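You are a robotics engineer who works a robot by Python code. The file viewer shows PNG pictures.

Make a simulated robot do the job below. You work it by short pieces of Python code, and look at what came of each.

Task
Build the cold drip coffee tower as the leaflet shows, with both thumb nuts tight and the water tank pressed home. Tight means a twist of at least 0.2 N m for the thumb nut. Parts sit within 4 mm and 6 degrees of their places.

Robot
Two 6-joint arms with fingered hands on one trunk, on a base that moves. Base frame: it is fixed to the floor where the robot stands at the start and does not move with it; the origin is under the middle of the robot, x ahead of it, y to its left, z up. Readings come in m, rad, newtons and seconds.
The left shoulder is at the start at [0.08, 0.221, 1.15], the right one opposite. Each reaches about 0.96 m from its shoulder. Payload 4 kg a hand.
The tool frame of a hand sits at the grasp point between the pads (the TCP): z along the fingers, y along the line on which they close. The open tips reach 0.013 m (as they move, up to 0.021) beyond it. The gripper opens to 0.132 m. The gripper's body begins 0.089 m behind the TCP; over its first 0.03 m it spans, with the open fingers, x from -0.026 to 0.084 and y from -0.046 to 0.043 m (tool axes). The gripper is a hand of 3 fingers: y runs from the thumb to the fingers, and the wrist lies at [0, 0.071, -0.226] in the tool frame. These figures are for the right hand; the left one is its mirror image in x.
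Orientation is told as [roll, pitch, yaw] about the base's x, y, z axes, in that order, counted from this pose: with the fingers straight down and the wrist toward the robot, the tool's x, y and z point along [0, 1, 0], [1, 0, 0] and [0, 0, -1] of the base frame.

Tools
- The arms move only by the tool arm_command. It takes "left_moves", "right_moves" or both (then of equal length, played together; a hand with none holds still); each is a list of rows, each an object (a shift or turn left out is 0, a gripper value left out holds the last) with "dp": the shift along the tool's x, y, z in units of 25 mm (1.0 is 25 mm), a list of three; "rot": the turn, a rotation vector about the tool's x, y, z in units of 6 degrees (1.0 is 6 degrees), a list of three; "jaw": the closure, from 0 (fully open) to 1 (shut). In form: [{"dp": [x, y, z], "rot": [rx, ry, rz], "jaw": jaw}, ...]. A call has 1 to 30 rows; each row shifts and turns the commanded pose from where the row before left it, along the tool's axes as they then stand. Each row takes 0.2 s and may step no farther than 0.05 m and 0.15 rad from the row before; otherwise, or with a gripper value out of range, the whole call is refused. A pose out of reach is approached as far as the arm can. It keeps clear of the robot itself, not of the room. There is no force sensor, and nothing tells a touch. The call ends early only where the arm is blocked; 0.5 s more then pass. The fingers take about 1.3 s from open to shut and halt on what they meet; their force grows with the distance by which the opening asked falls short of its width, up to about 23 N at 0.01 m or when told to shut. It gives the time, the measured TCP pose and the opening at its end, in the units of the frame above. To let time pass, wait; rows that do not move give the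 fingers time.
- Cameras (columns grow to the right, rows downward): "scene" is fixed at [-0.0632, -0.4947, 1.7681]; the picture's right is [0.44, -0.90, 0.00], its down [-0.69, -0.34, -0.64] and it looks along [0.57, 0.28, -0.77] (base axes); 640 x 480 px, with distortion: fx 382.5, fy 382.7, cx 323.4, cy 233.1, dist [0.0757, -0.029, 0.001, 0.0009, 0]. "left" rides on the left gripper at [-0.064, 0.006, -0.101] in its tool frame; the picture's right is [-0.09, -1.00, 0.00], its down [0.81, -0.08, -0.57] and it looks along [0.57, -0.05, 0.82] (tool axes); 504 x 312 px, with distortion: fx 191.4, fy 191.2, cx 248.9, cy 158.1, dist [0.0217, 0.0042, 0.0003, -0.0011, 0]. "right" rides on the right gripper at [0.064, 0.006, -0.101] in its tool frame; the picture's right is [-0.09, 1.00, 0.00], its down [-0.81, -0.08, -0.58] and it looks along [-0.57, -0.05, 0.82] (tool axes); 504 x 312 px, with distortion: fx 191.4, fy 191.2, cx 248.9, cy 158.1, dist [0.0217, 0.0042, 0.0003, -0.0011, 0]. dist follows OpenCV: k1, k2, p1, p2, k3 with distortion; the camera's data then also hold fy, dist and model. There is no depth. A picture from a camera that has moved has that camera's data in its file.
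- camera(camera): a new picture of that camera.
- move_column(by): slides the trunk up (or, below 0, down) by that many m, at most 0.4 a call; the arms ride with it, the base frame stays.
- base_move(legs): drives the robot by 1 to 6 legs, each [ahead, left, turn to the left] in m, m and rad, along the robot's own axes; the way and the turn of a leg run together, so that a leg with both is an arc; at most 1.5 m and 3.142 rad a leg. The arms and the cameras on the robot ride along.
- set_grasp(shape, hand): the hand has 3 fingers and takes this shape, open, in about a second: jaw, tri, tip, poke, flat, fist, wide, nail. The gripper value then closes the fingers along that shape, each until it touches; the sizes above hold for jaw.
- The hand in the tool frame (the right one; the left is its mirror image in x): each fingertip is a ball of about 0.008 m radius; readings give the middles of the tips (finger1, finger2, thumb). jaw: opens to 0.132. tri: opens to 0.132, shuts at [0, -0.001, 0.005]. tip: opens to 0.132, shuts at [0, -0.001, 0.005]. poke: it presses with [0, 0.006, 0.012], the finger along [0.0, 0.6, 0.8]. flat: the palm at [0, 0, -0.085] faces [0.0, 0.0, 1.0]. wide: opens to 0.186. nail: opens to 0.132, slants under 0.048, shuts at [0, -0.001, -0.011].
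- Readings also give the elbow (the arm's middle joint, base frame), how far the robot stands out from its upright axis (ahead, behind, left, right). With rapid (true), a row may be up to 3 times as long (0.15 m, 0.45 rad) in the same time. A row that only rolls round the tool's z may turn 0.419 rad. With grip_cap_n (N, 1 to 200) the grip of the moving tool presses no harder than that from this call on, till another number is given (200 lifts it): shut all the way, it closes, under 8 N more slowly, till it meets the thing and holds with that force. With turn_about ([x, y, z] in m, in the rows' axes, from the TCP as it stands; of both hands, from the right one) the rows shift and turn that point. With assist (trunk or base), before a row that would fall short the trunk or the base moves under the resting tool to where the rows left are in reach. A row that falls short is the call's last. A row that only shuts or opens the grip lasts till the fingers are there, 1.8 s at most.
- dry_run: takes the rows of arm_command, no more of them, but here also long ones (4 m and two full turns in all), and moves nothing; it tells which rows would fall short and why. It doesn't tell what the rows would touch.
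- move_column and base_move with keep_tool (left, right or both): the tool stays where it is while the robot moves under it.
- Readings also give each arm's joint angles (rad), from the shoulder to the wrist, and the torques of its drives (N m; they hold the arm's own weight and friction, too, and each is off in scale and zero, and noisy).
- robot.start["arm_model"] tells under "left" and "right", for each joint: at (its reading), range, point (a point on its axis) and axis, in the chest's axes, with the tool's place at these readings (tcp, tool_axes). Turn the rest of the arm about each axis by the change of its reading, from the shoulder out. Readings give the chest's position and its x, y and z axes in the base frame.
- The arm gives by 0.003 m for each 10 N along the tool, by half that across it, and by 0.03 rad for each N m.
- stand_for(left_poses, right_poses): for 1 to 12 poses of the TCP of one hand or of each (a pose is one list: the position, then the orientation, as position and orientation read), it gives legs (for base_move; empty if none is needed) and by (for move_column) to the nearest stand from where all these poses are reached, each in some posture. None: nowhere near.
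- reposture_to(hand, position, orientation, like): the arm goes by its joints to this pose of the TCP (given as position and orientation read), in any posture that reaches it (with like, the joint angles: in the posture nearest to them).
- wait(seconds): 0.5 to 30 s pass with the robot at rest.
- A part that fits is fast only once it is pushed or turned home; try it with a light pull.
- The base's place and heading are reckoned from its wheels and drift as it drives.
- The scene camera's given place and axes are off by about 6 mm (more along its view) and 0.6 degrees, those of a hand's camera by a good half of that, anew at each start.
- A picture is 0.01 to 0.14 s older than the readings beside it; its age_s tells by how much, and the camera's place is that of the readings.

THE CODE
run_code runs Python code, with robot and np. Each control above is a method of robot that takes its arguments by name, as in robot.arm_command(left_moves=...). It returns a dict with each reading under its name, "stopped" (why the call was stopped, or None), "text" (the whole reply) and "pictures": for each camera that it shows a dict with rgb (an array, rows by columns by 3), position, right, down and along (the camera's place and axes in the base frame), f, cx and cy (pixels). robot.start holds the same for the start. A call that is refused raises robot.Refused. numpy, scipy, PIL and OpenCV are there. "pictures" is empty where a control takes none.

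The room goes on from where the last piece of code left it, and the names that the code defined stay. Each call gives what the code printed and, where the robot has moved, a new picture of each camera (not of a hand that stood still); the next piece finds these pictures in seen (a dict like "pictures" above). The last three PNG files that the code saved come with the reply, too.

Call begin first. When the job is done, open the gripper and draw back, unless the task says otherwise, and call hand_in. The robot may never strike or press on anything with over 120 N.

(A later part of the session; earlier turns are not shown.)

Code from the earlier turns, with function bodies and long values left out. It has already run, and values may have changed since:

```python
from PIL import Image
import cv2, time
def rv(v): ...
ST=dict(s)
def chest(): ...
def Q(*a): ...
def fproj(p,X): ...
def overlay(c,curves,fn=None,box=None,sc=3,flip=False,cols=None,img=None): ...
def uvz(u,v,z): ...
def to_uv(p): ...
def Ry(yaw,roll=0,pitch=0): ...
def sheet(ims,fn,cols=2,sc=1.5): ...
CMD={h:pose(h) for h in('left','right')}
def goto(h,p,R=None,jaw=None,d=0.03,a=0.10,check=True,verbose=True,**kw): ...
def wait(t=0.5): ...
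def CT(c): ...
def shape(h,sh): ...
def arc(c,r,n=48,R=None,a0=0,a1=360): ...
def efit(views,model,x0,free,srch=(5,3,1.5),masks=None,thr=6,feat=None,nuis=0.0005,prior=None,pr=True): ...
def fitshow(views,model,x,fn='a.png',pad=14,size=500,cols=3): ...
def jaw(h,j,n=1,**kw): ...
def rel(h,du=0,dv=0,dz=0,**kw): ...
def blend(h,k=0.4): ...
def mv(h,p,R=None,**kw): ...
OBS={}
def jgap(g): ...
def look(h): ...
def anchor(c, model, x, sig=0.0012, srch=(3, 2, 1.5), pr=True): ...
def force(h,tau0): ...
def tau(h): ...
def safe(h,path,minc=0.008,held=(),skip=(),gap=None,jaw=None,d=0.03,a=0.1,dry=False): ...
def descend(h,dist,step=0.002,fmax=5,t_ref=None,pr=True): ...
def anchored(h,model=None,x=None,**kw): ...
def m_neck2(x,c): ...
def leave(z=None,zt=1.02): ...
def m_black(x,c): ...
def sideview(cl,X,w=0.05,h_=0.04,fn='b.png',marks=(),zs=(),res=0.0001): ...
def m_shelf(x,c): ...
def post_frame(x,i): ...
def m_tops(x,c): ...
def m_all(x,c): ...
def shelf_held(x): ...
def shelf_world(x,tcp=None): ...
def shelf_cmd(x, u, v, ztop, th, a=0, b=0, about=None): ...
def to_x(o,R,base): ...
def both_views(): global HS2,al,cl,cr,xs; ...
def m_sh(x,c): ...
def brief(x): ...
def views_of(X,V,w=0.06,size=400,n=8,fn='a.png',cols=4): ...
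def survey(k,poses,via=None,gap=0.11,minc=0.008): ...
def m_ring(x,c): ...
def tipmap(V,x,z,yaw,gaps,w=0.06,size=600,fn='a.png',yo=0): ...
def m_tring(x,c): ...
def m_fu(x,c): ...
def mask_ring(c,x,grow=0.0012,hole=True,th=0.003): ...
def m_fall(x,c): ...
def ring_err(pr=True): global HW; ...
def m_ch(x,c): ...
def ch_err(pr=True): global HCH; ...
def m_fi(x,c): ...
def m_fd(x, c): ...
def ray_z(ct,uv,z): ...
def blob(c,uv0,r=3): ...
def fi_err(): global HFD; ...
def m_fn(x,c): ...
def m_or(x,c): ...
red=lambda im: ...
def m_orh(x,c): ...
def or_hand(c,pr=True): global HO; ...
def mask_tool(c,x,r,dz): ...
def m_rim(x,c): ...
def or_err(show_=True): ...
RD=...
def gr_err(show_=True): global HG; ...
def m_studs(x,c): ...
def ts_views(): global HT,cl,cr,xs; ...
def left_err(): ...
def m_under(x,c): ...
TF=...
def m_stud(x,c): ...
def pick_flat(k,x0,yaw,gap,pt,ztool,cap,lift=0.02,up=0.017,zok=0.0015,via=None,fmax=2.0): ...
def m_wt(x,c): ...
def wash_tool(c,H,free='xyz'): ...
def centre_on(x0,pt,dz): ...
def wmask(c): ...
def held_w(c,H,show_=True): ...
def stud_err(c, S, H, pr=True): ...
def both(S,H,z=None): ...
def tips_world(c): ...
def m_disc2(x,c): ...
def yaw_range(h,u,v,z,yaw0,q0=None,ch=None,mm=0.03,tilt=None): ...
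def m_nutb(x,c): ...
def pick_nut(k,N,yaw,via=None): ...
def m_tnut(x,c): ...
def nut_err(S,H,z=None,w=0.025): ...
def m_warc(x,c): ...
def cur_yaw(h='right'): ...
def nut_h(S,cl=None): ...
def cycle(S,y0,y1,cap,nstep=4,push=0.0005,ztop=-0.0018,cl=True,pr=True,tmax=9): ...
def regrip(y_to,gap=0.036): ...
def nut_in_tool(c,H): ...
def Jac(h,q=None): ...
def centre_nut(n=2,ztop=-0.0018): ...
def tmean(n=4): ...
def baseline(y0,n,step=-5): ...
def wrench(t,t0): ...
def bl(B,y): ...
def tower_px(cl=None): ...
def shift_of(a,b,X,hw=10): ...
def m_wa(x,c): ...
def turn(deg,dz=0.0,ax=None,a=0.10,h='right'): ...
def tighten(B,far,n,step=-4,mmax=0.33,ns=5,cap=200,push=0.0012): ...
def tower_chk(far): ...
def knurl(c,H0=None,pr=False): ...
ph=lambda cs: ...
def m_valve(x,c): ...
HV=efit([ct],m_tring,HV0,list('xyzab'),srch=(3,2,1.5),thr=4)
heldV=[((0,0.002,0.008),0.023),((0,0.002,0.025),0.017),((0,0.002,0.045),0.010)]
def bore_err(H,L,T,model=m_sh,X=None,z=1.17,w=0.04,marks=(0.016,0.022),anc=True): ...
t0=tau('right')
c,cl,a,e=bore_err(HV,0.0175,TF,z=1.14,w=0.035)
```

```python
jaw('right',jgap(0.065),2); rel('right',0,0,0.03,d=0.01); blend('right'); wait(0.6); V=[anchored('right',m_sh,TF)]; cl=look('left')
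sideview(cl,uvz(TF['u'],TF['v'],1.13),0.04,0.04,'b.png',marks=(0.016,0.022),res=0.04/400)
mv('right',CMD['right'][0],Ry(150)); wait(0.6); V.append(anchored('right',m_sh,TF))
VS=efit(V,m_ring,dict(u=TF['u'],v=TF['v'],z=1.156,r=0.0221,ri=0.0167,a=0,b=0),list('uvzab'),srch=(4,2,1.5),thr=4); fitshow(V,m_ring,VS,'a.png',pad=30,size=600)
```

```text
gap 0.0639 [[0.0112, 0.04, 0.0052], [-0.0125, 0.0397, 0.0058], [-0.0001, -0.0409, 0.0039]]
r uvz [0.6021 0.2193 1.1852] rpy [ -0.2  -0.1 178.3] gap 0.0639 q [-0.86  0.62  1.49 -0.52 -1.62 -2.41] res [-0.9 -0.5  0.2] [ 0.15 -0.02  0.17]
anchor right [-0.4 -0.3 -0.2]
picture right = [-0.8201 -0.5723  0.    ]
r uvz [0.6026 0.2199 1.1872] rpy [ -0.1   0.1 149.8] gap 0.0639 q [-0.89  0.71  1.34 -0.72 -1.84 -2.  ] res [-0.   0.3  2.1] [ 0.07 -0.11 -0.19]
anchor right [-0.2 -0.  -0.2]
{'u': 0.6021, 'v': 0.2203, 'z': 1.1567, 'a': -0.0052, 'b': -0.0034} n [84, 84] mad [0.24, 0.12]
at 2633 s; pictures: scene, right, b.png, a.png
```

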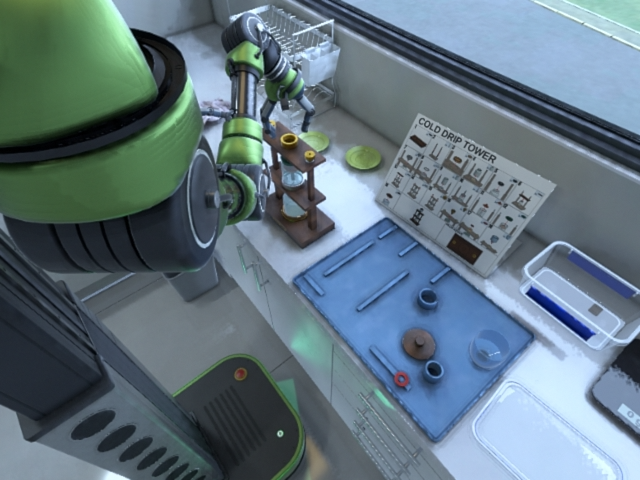

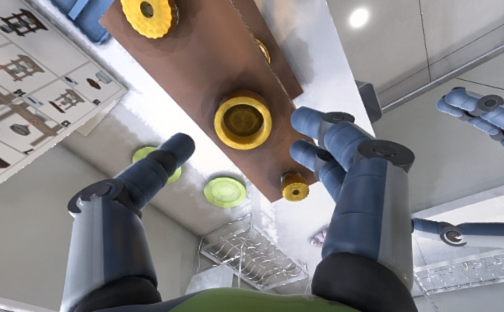

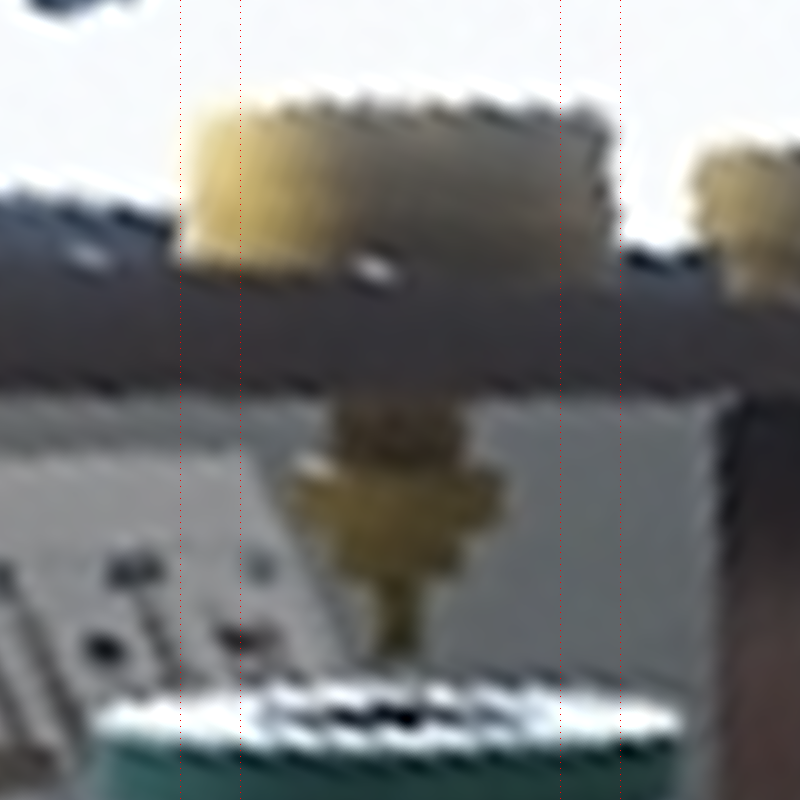

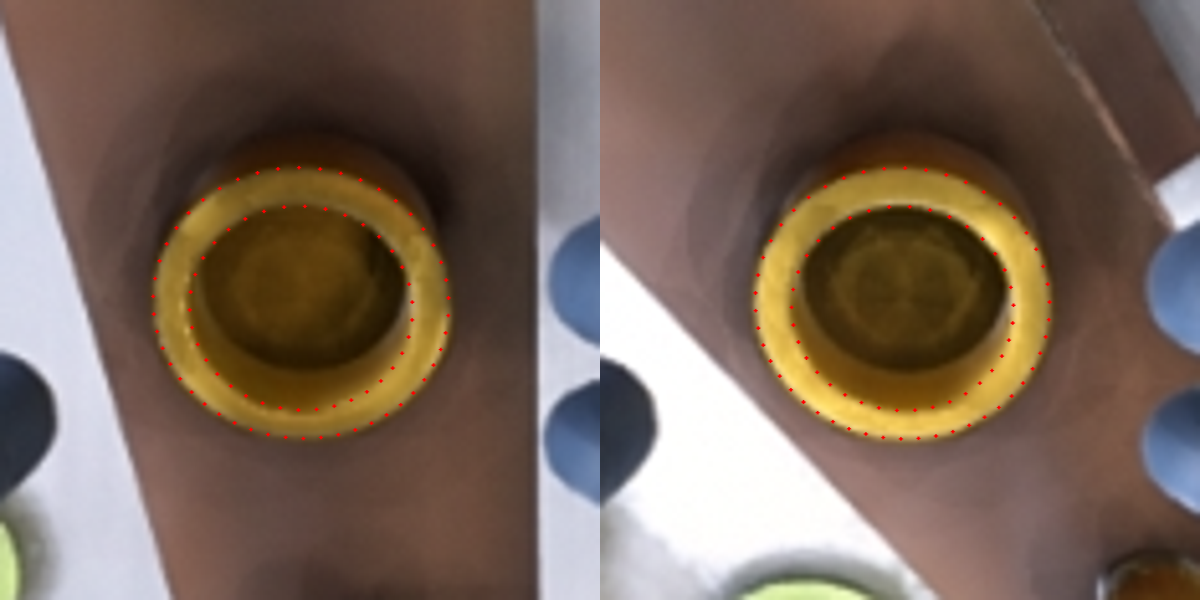

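```python
OBS['valve']=(uvz(VS['u'],VS['v'],1.13),uvz(VS['u'],VS['v'],1.136),0.023)
print(brief(RD))
q0=Q(0.3,-0.1,1.7,-0.5,-1.1,-2.3); c_,C_=chest()
for dz in(0,-0.1,-0.2):
    print(dz,yaw_range('right',RD['u'],RD['v'],0.868,120,q0,ch=(c_+[0,0,dz],C_)))
for dv in(-0.1,-0.15):
    print('base',dv,yaw_range('right',RD['u'],RD['v'],0.868,120,q0,ch=(c_+uvz(0,dv,0),C_)), yaw_range('right',VS['u'],VS['v'],1.20,175,Q(-0.9,0.7,1.3,-0.5,-1.6,-2.3),ch=(c_+uvz(0,dv,0),C_)))
safe('right',[(uvz(0.602,0.22,1.21),Ry(170)),(uvz(0.55,0.0,1.21),Ry(170)),(uvz(0.52,-0.25,1.05),Ry(130))],gap=0.064,minc=0.004)
V=survey('red',[(0,0,0.905,135),(0,0,0.905,90)],gap=0.07,minc=0.004)
RD=efit(V,m_ring,RD,['u','v','z','r','ri'],srch=(4,2,1.5),thr=4)
tipmap(V,RD,0.860,165,[0.030,0.042],w=0.06,yo=0.001,size=700)
```

```text
{'u': 0.4839, 'v': -0.3492, 'z': 0.8643, 'r': 0.016, 'ri': 0.0089}
0 [(24, array([ 0.29,  0.08,  1.36, -0.47, -1.96, -0.77])), (148, array([ 0.38, -0.25,  1.69, -0.17, -0.76, -2.88]))]
-0.1 [(56, array([ 0.23, -0.04,  1.78, -0.7 , -1.94, -1.4 ])), (148, array([ 0.38, -0.27,  2.  , -0.13, -1.04, -2.94]))]
-0.2 [(76, array([ 0.21, -0.04,  2.08, -0.76, -1.95, -1.86])), (144, array([ 0.37, -0.21,  2.25, -0.17, -1.36, -2.9 ]))]
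base -0.1 [(44, array([-0.02, -0.01,  1.45, -0.49, -1.95, -0.81])), (164, array([ 0.09, -0.32,  1.74, -0.18, -0.75, -2.86]))] [(123, array([-0.97,  1.28,  0.26, -0.65, -1.79, -1.24])), (219, array([-0.9 ,  0.79,  1.23, -0.14, -1.34, -2.94]))]
base -0.15 [(52, array([-0.18, -0.01,  1.46, -0.48, -1.96, -0.8 ])), (176, array([-0.05, -0.33,  1.75, -0.12, -0.73, -2.95]))] [(159, array([-1.02,  1.23,  0.35, -0.69, -1.46, -1.72])), (223, array([-0.94,  0.91,  0.99, -0.13, -1.22, -2.95]))]
[('valve', 'tip', 0.036), ('nutR', 'tip', 0.037), ('topshelf', 'tip', 0.042)] margin 0.14
r uvz [ 0.5178 -0.2512  1.05  ] rpy [ -0.3   0.2 130.2] gap 0.0639 q [-0.04 -0.16  2.15 -0.53 -1.52 -2.33] res [-2.2 -1.2  0. ] [ 0.05 -0.33  0.21]
[('holderV', 'tip', 0.015), ('t_rim', 'tip', 0.03), ('t_red', 'tip', 0.037)] margin 0.45
r uvz [ 0.4835 -0.3472  0.9051] rpy [ -0.2   0.1 134.7] gap 0.0686 q [ 0.32 -0.26  1.81 -0.37 -0.94 -2.54] res [-0.4  2.1  0.1] [ 0.04 -0.2  -0.32]
[('holderV', 'tip', 0.018), ('t_rim', 'tip', 0.03), ('t_red', 'tip', 0.036)] margin 0.58
r uvz [ 0.4842 -0.3484  0.9051] rpy [-0.   0.1 90. ] gap 0.0686 q [ 0.22 -0.14  1.7  -0.69 -1.42 -1.73] res [0.2 0.8 0.1] [-0.06 -0.    0.05]
{'u': 0.484, 'v': -0.3487, 'z': 0.8628, 'r': 0.0161, 'ri': 0.009} n [84, 84] mad [0.12, 0.01]
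at 2643 s; pictures: scene, right, a.png
```

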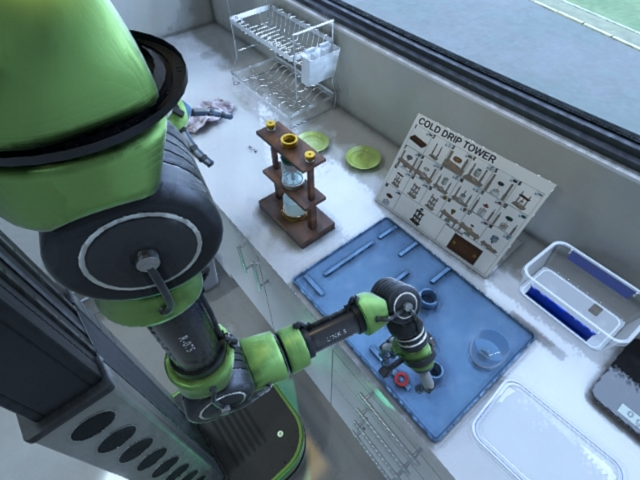

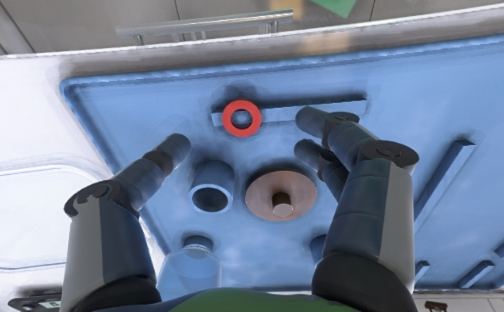

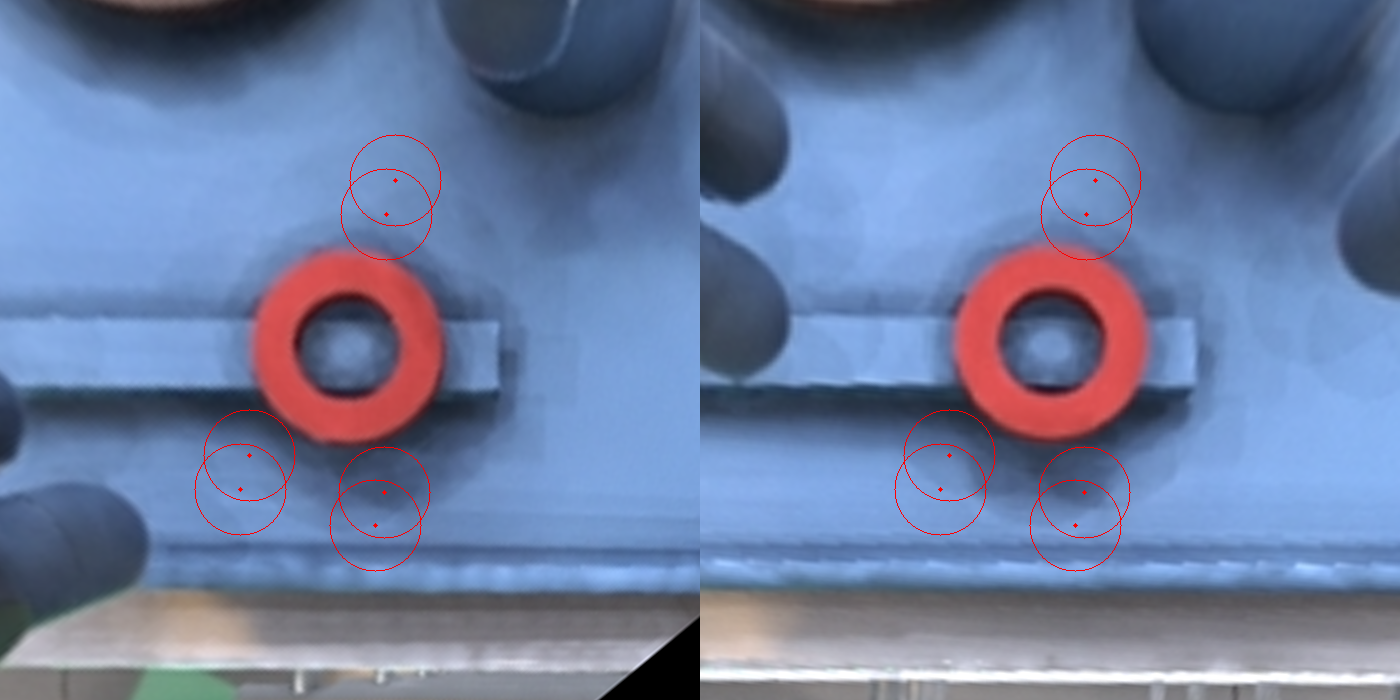

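```python
shape('right','nail'); jaw('right',jgap(0.040),3,grip_cap_n=5)
RD['z']=0.863; R=Ry(90); pt=np.array([0,0.0005,0])
goto('right',uvz(RD['u'],RD['v'],0.882)-R@pt,R,d=0.01); wait(0.6); blend('right')
centre_on(RD,pt,-0.007); centre_on(RD,pt,-0.006); centre_on(RD,pt,-0.004)
t0=tau('right'); H=dict(x=0,y=0,z=0.002,r=RD['r'],ri=RD['ri'],a=0,b=0)
for i in range(6):
    c1=look('right'); H=wash_tool(c1,H); F=force('right',t0); print(F, round(c1['tcp'][0][2],4))
    if H['z']<-0.0033 or F[2]<-3: break
    s_=min(0.002,H['z']+0.0037); rel('right',0,0,-s_,verbose=False); wait(0.5); H['z']-=s_
Image.fromarray(c1['rgb'][90:220,150:340]).resize((1140,780),Image.BICUBIC).save('b.png')
```

```text
nail 0.1294 [[0.0118, 0.0728, 0.0053], [-0.0121, 0.0729, 0.005], [-0.0011, -0.0741, 0.0042]]
gap 0.0388 [[0.0116, 0.0268, -0.0116], [-0.0124, 0.0265, -0.011], [-0.0009, -0.0294, -0.0124]]
r uvz [ 0.4854 -0.3496  0.8809] rpy [ 0.1 -0.1 90.1] gap 0.0393 q [ 0.22 -0.13  1.63 -0.69 -1.37 -1.69] res [ 1.4 -0.4 -1.1] [0.06 0.11 0.1 ]
{'u': 0.4848, 'v': -0.3499, 'z': 0.8628} n [83] mad [0.12]
[ 0.0814 -1.2513  0.    ]
{'u': 0.4846, 'v': -0.349, 'z': 0.8632} n [84] mad [0.12]
[-0.3483  0.1497  0.    ]
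{'u': 0.4844, 'v': -0.3497, 'z': 0.8631} n [84] mad [0.01]
[-0.436  -0.1139  0.    ]
{'x': 0.0, 'y': 0.0005, 'z': 0.0016} n [84] mad [0.12]
[0. 0. 0.] 0.8648
{'x': -0.0003, 'y': 0.0006, 'z': -0.0011} n [84] mad [0.12]
[-0.1 -0.1 -0.5] 0.8616
{'x': -0.0001, 'y': 0.0007, 'z': -0.0031} n [84] mad [0.0]
[-0.1 -0.2  0.1] 0.8611
{'x': -0.0003, 'y': 0.0001, 'z': -0.0042} n [84] mad [0.06]
[-0.3 -0.  -0.5] 0.8597
at 2655 s; pictures: scene, right, c.png, b.png
```

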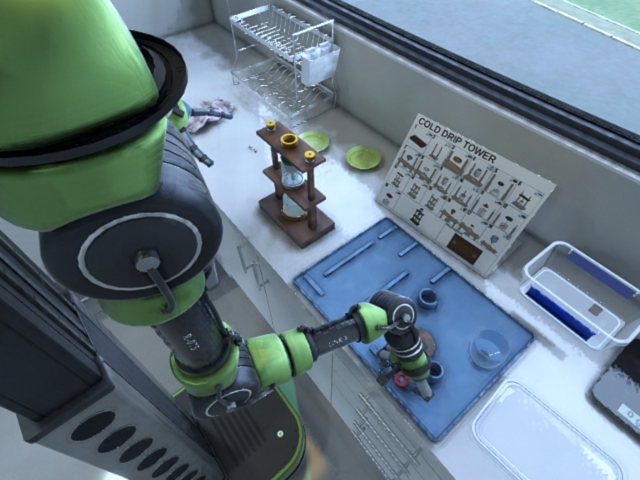

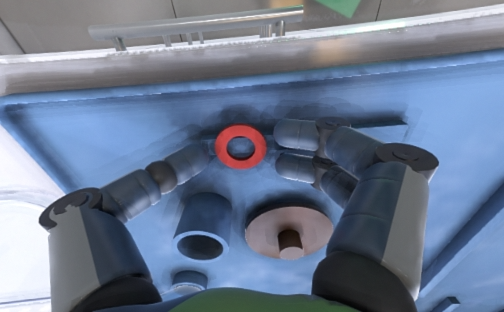

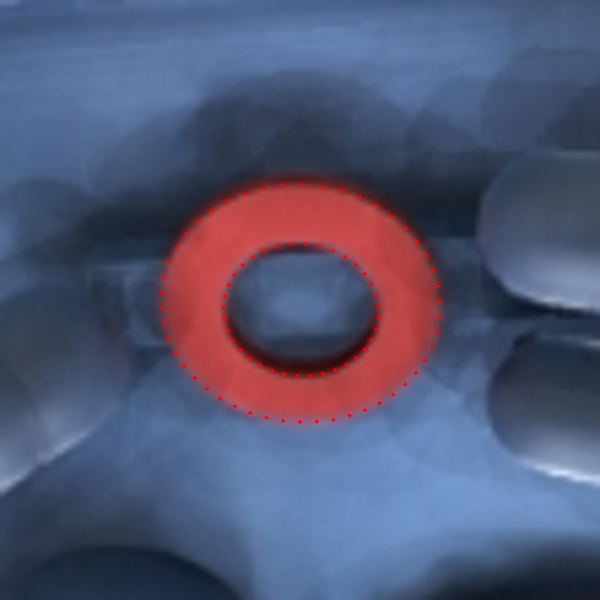

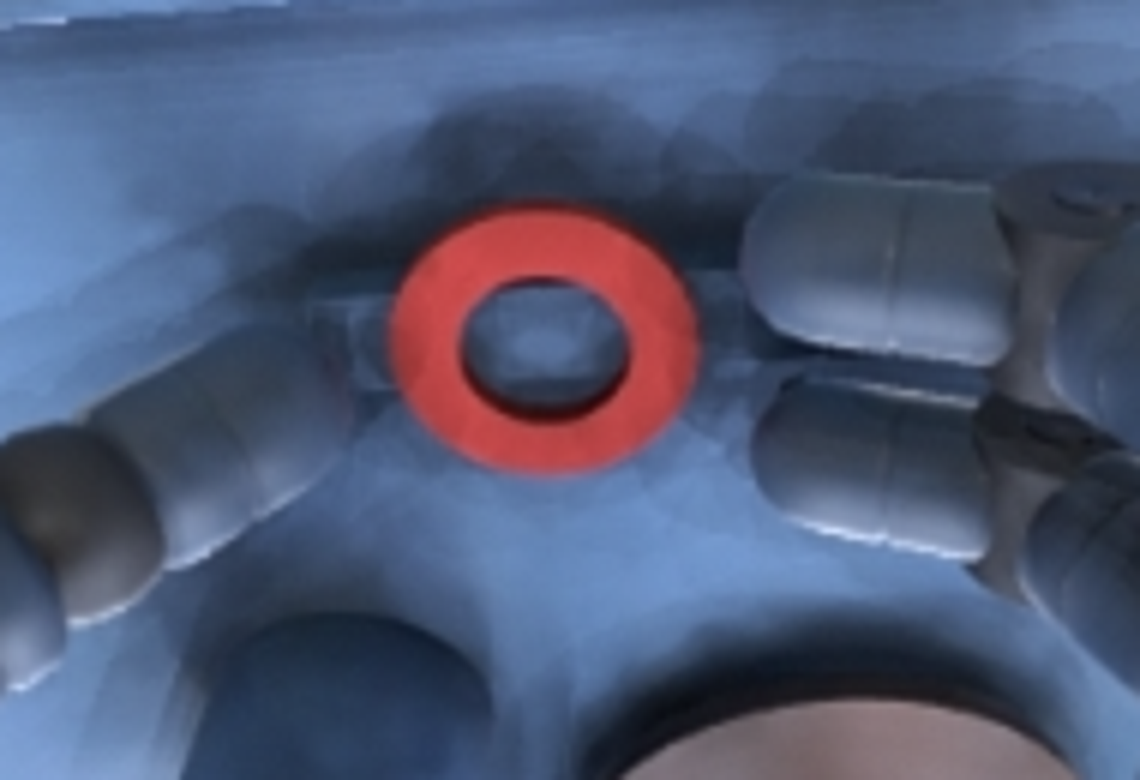

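```python
jaw('right',1.0,4,grip_cap_n=5); wait(0.5); c2=look('right'); print(force('right',t0))
rel('right',0,0,0.006,d=0.003); wait(0.8); c3=look('right'); print(ST['right_fingertips'])
sheet([c['rgb'][100:200,185:305] for c in(c1,c2,c3)],'b.png',3,5)
```

```text
gap 0.0211 [[0.0115, 0.0135, -0.0108], [-0.0123, 0.0127, -0.011], [-0.0003, -0.0228, -0.0134]]
[-0.4 -0.4 -3.1]
r uvz [ 0.4838 -0.3502  0.865 ] rpy [ 0.1 -0.1 90.1] gap 0.0209 q [ 0.22 -0.13  1.57 -0.7  -1.33 -1.66] res [-0.1  0.1 -0.9] [0.03 0.07 0.06]
[[0.0119, 0.0123, -0.011], [-0.0123, 0.0127, -0.011], [0.0, -0.0246, -0.0124]]
at 2659 s; pictures: scene, right, b.png
```

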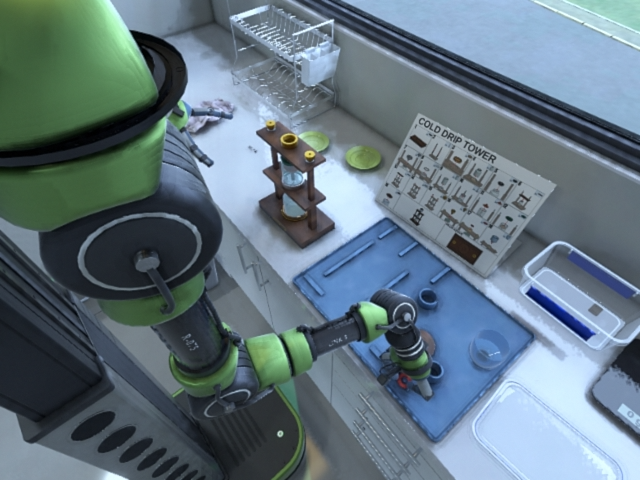

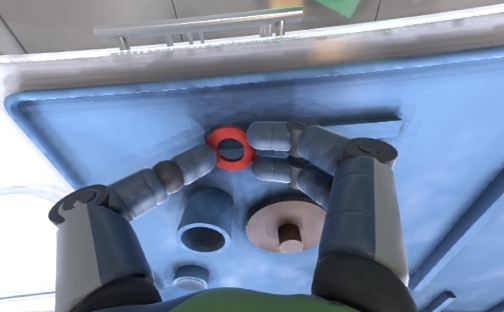

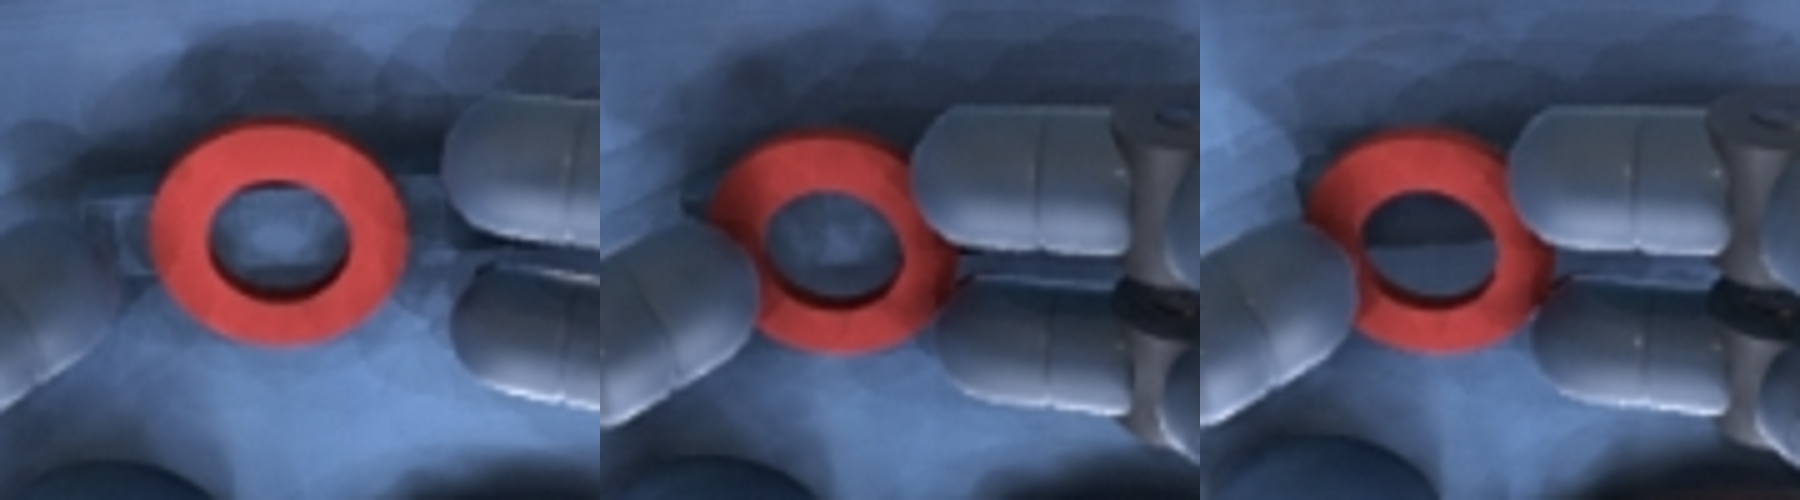

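```python
rel('right',0,0.022,0,d=0.006,verbose=False); wait(0.5); t0=tau('right')
ok=descend('right',0.0055,0.0019,2.5,t0); c1=look('right'); ct=CT(c1); ct['mask']=wmask(c1)
Ha=efit([ct],m_tring,dict(H,y=-0.0055),list('xyzab'),srch=(3,2,1.5),thr=4)
jaw('right',jgap(0.042),2); wait(0.5); c2=look('right'); Hb=wash_tool(c2,dict(Ha,a=0,b=0))
sheet([c['rgb'][100:200,185:305] for c in(c1,c2)],'b.png',2,6)
```

```text
down 1.9 z 0.8641 F [0.2 0.1 0.4] res [-1.3 -0.2  0.1]
down 3.8 z 0.8628 F [ 0.5  0.2 -0.9] res [-1.1  0.6  0.7]
down 5.5 z 0.8598 F [ 0.3 -0.3 -0.7] res [-1.2  0.2 -0.6]
{'x': -0.0014, 'y': -0.0055, 'z': -0.0031, 'a': -0.0245, 'b': -0.012} n [68] mad [0.12]
gap 0.0423 [[0.0127, 0.0292, -0.0113], [-0.0116, 0.028, -0.0109], [-0.0002, -0.0303, -0.0118]]
{'x': -0.0015, 'y': -0.0056, 'z': -0.0024} n [84] mad [0.12]
at 2667 s; pictures: scene, right, c.png, b.png
```

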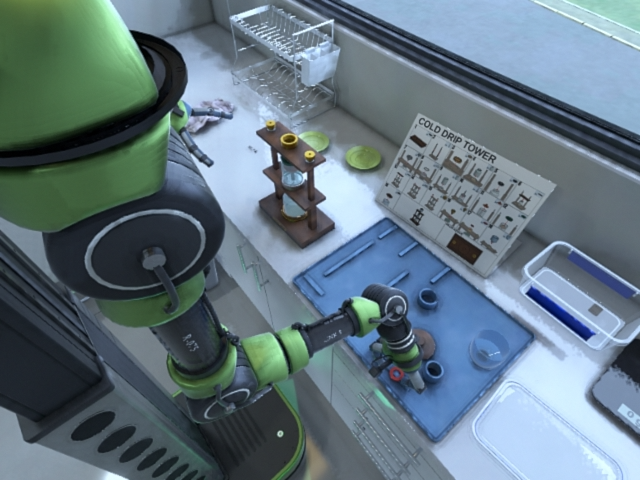

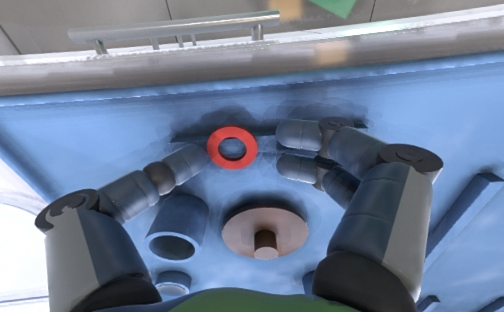

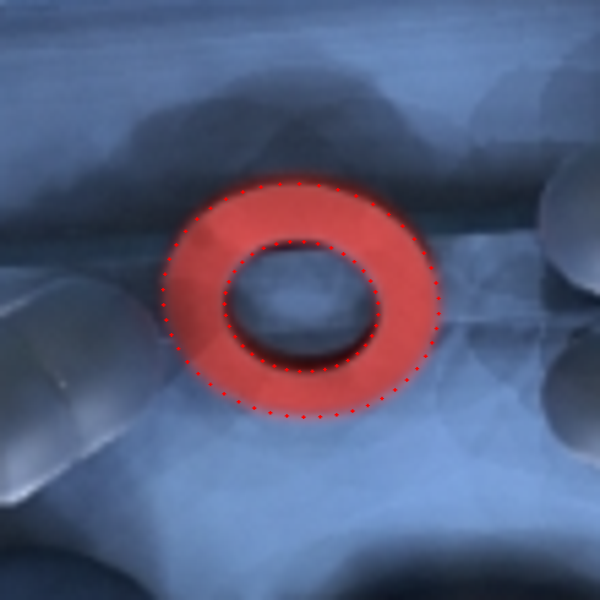

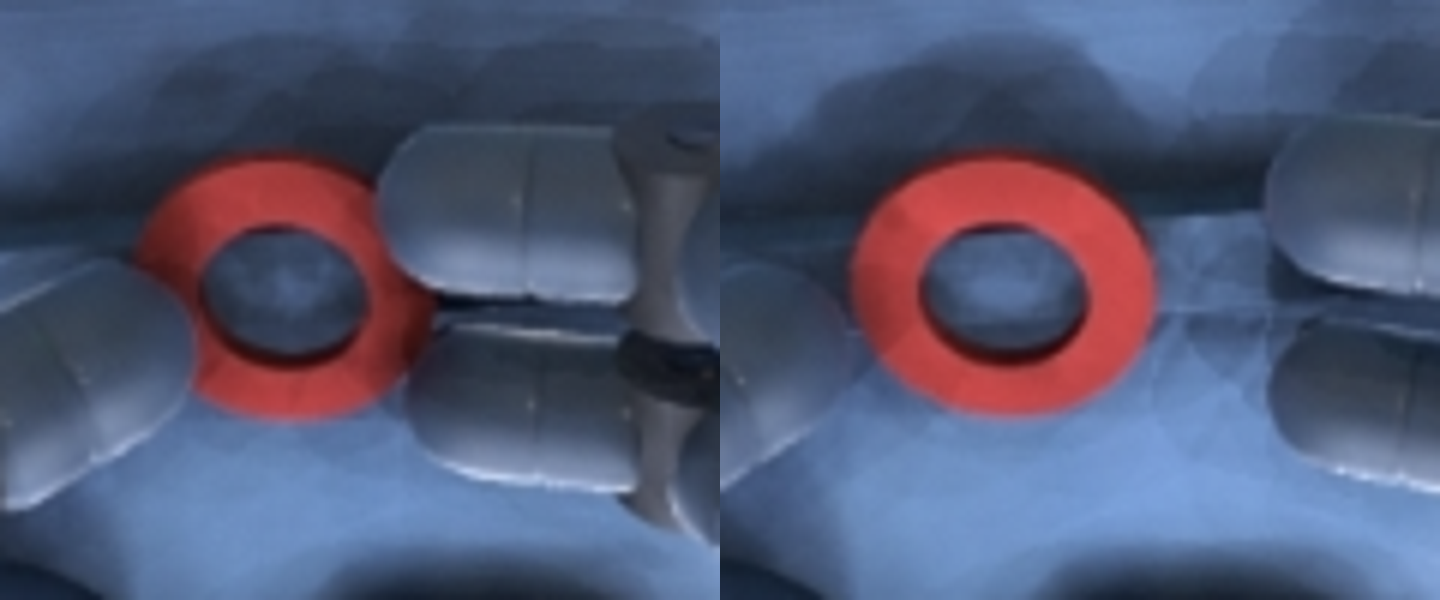

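```python
R=CMD['right'][1]; goto('right',CMD['right'][0]+R@np.array([Hb['x']+0.0005,Hb['y']-0.0005,0]),verbose=False); wait(0.5); H=dict(Hb,x=-0.0005,y=0.0005)
for i in range(4):
    c1=look('right'); H=wash_tool(c1,H); F=force('right',t0); print(F, round(c1['tcp'][0][2],4))
    if H['z']<-0.003 or F[2]<-3: break
    s_=min(0.001,H['z']+0.0036); rel('right',0,0,-s_,verbose=False); wait(0.5); H['z']-=s_
jaw('right',1.0,4,grip_cap_n=5); wait(0.5); c2=look('right'); print(force('right',t0))
rel('right',0,0,0.008,d=0.003); wait(0.8); rel('right',0,0,0.02,d=0.006); wait(0.8); c3=look('right'); print(ST['right_fingertips'])
ct=CT(c3); ct['mask']=wmask(c3); HR=efit([ct],m_tring,H,list('xyzab'),srch=(3,2,1.5),thr=4); fitshow([ct],m_tring,HR,'c.png',pad=20,size=600)
sheet([c['rgb'][100:200,185:305] for c in(c1,c2,c3)],'b.png',3,5)
```

```text
{'x': -0.0001, 'y': 0.0009, 'z': -0.0028} n [84] mad [0.12]
[ 0.1 -0.  -0.2] 0.8606
{'x': 0.0009, 'y': 0.0009, 'z': -0.0034} n [84] mad [0.01]
[0.1 0.8 0.8] 0.8601
gap 0.0207 [[0.0122, 0.0182, -0.0113], [-0.0117, 0.0165, -0.0109], [0.0002, -0.0194, -0.013]]
[-0.4  0.8 -1.6]
r uvz [ 0.4846 -0.3338  0.8673] rpy [-0.  -0.1 90.1] gap 0.0203 q [ 0.17 -0.13  1.58 -0.7  -1.37 -1.63] res [-0.2  0.6 -0.3] [ 0.03 -0.05  0.06]
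r uvz [ 0.485  -0.3327  0.8886] rpy [ 0.1 -0.1 90.1] gap 0.0203 q [ 0.17 -0.14  1.66 -0.7  -1.42 -1.66] res [0.2 1.7 1. ] [0.03 0.07 0.06]
[[0.0122, 0.0182, -0.0113], [-0.0126, 0.0158, -0.0111], [0.0002, -0.0194, -0.013]]
{'x': 0.0054, 'y': 0.0009, 'z': -0.0093, 'a': 0.0566, 'b': 0.0371} n [57] mad [0.5]
at 2675 s; pictures: scene, right, c.png, b.png
```

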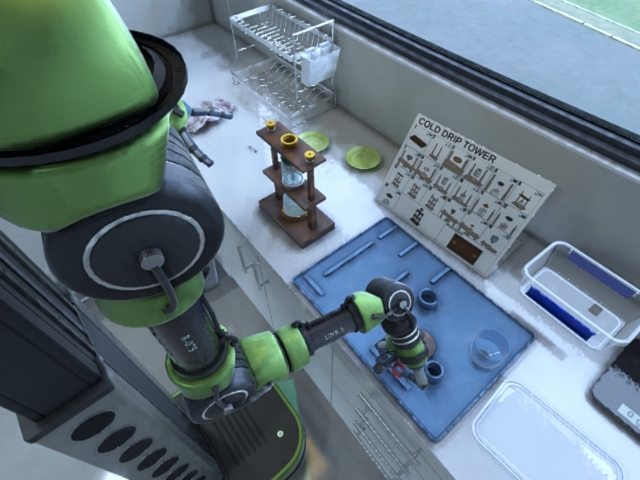

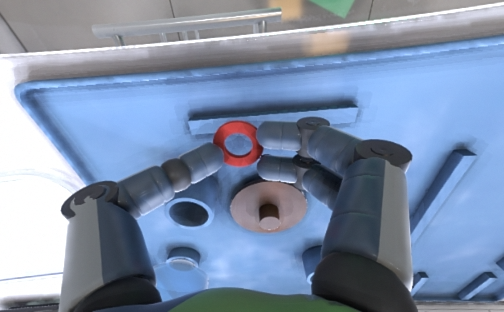

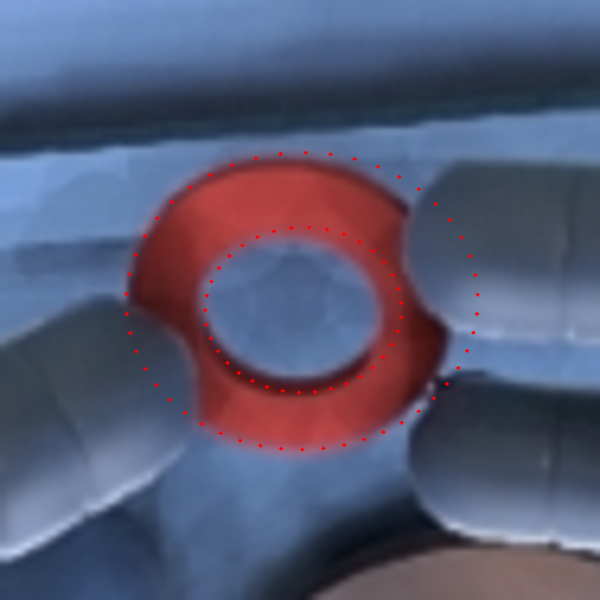

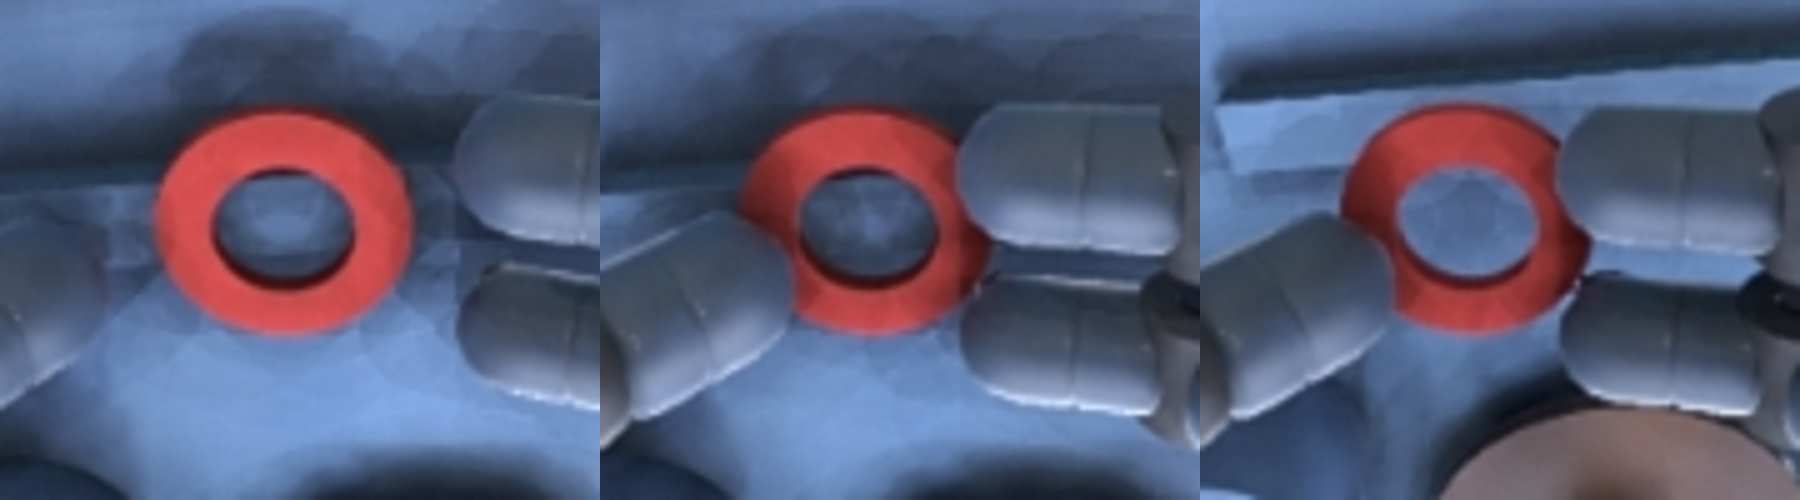

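```python
ct2=CT(c2); ct2['mask']=wmask(c2)
HR=efit([ct2],m_tring,dict(H,x=0.001,y=-0.001,a=0,b=0),list('xyz'),srch=(2,1.5),thr=4,prior=dict(z=0.0005))
HR3=efit([ct],m_tring,HR,list('xyzab'),srch=(1.5,1.2),thr=4,prior=dict(z=0.0005,a=0.05,b=0.05)); fitshow([ct],m_tring,HR3,'c.png',pad=20,size=600)
OBS.pop('t_red',None)
safe('right',[(uvz(0.49,-0.33,0.97),Ry(105)),(uvz(0.53,-0.15,1.1),Ry(165)),(uvz(0.525,0.03,1.19),Ry(178)),(uvz(0.55,0.2,1.19),Ry(178)),(uvz(VS['u'],VS['v'],1.185),Ry(178))],d=0.02,gap=0.02,minc=0.004)
def ring_vs(H,z=1.16):
    wait(0.6); c=look('right'); cl=look('left'); ct=CT(c); m=wmask(c)
    uv,zz=fproj(ct,arc(np.array([H['x'],H['y'],H['z']]),H['r']+0.0012,40)[0]); cv2.fillPoly(m,[uv.round().astype(np.int32)],0)
    a=anchor(c,m_sh,TF); a['mask']=m
    xv=efit([a],m_ring,dict(VS,a=0,b=0),['u','v'],srch=(2,1.5),thr=4,prior=dict(u=0.001,v=0.001))
    p=c['tcp'][0]+a['position']-c['position']; w=p+c['tcp'][1]@np.array([H['x'],H['y'],H['z']]); e=to_uv(uvz(VS['u'],VS['v'],VS['z'])-w)*1e3; print('cup - ring top',e.round(1),'fit',np.round([(xv['u']-VS['u'])*1e3,(xv['v']-VS['v'])*1e3],1))
    i1=overlay(a,[l[0] for l in m_ring(VS,a)],None,(195,95,290,190),8); i2=overlay(ct,[l[0] for l in m_tring(H,ct)],None,(195,95,290,190),8); Image.fromarray(np.hstack([i1,i2])).save('a.png')
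    sideview(cl,uvz(VS['u'],VS['v'],z),0.035,0.025,'b.png',marks=(0.016,0.022),res=0.035/450); return c,e
c,e=ring_vs(HR,1.17)
```

```text
{'x': 0.001, 'y': -0.0013, 'z': -0.0032} n [70] mad [0.14]
{'x': 0.0012, 'y': -0.0013, 'z': -0.003, 'a': -0.0211, 'b': -0.0031} n [65] mad [0.2]
[('valve', 'tip', 0.015), ('topshelf', 'tip', 0.033), ('nutR', 'tip', 0.035)] margin 0.2
r uvz [0.6026 0.219  1.1863] rpy [ -0.1   0.1 177.7] gap 0.0201 q [-0.87  0.63  1.49 -0.53 -1.63 -2.4 ] res [ 0.5 -1.3  1.3] [ 0.11 -0.06 -0.29]
anchor right [ 0.2 -0.6 -0. ]
{'u': 0.602, 'v': 0.2199} n [39] mad [0.14]
cup - ring top [ -1.9   1.5 -32.3] fit [-0.1 -0.4]
picture right = [-0.8198 -0.5726  0.    ]
at 2686 s; pictures: scene, right, c.png, a.png, b.png
```

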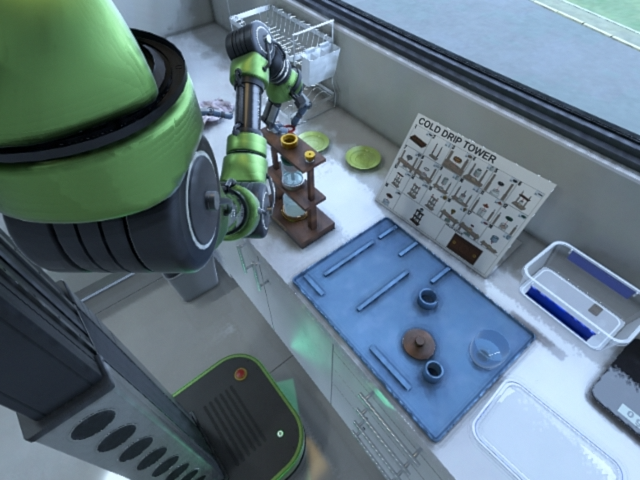

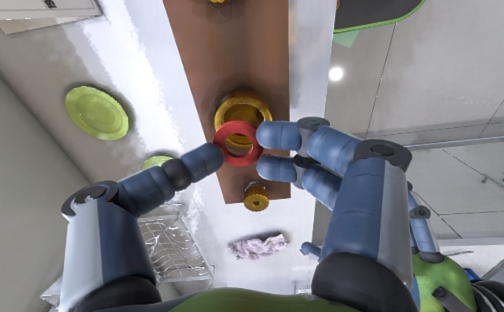

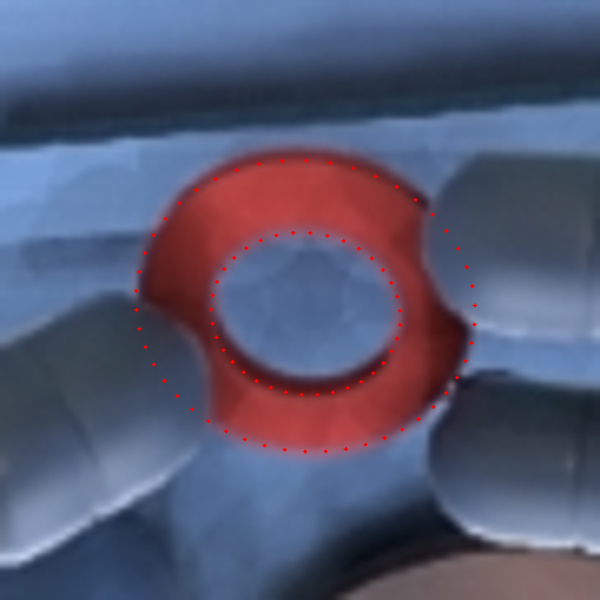

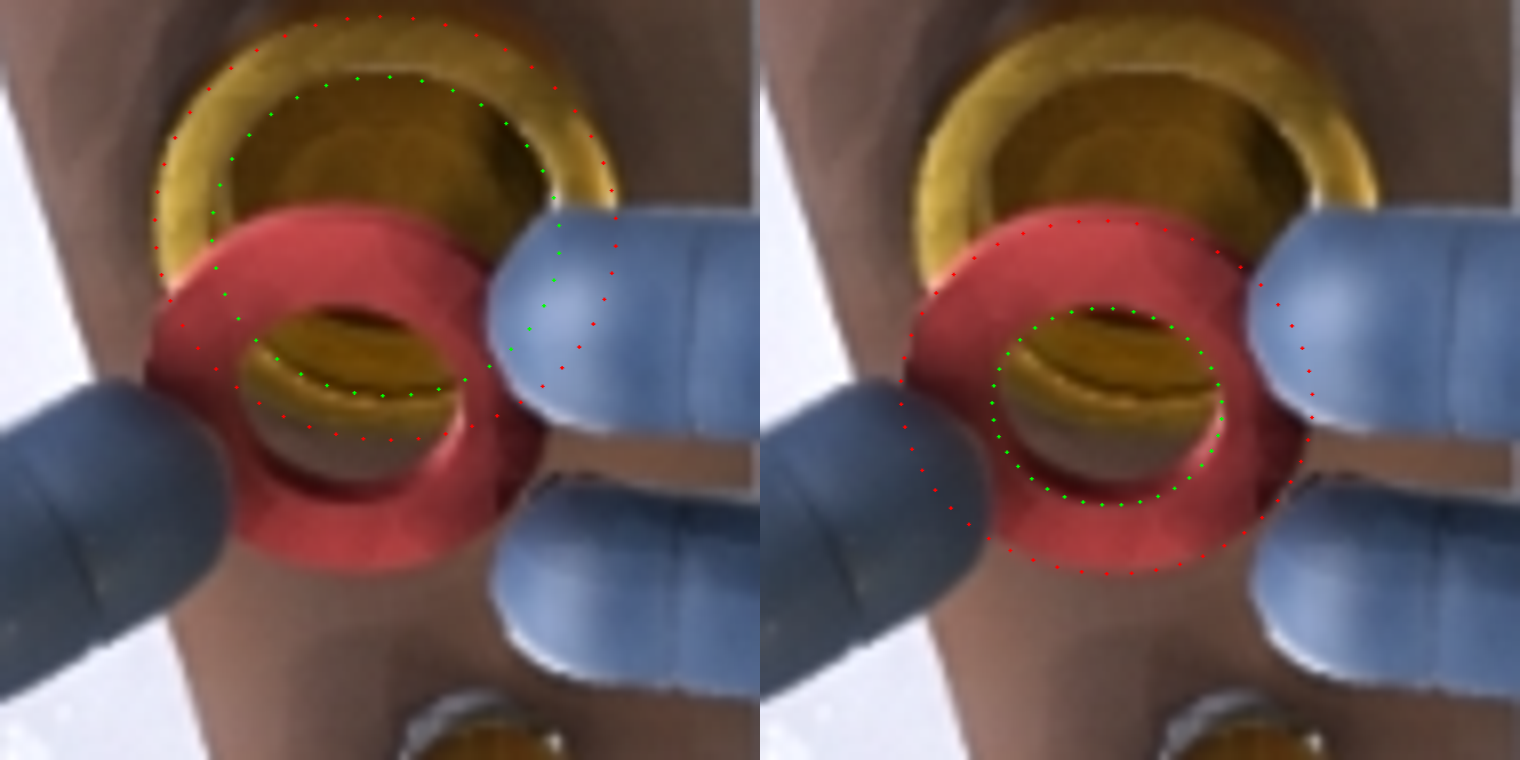

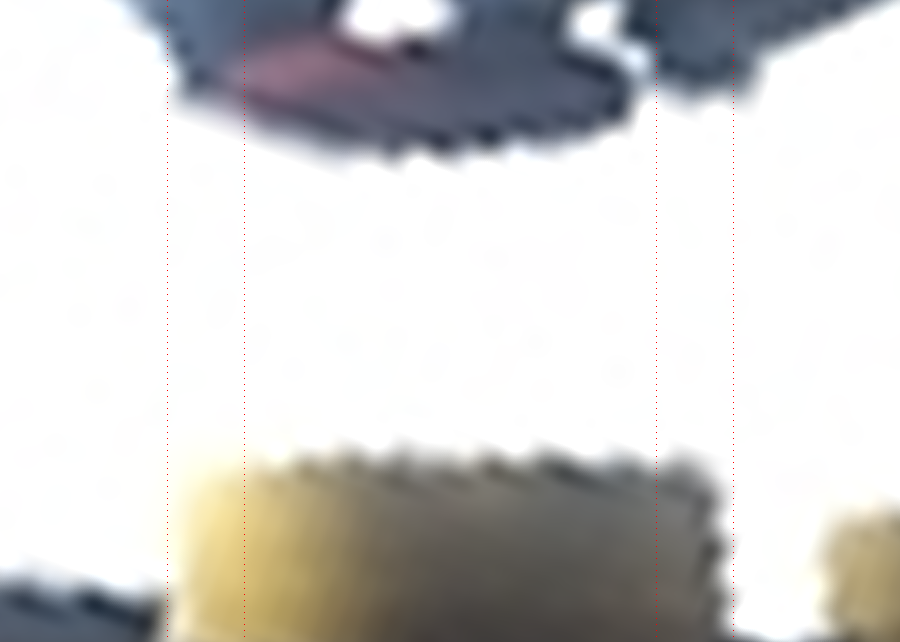

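```python
VS['v']=0.2199
rel('right',-0.0018,0.001,-0.026,d=0.006,verbose=False); c,e=ring_vs(HR,1.16)
```

```text
anchor right [-0.7 -0.2 -0.7]
{'u': 0.602, 'v': 0.2199} n [32] mad [0.13]
cup - ring top [ 0.5 -0.8 -5.5] fit [-0.1  0. ]
picture right = [-0.8202 -0.5721  0.    ]
at 2688 s; pictures: scene, right, a.png, b.png
```

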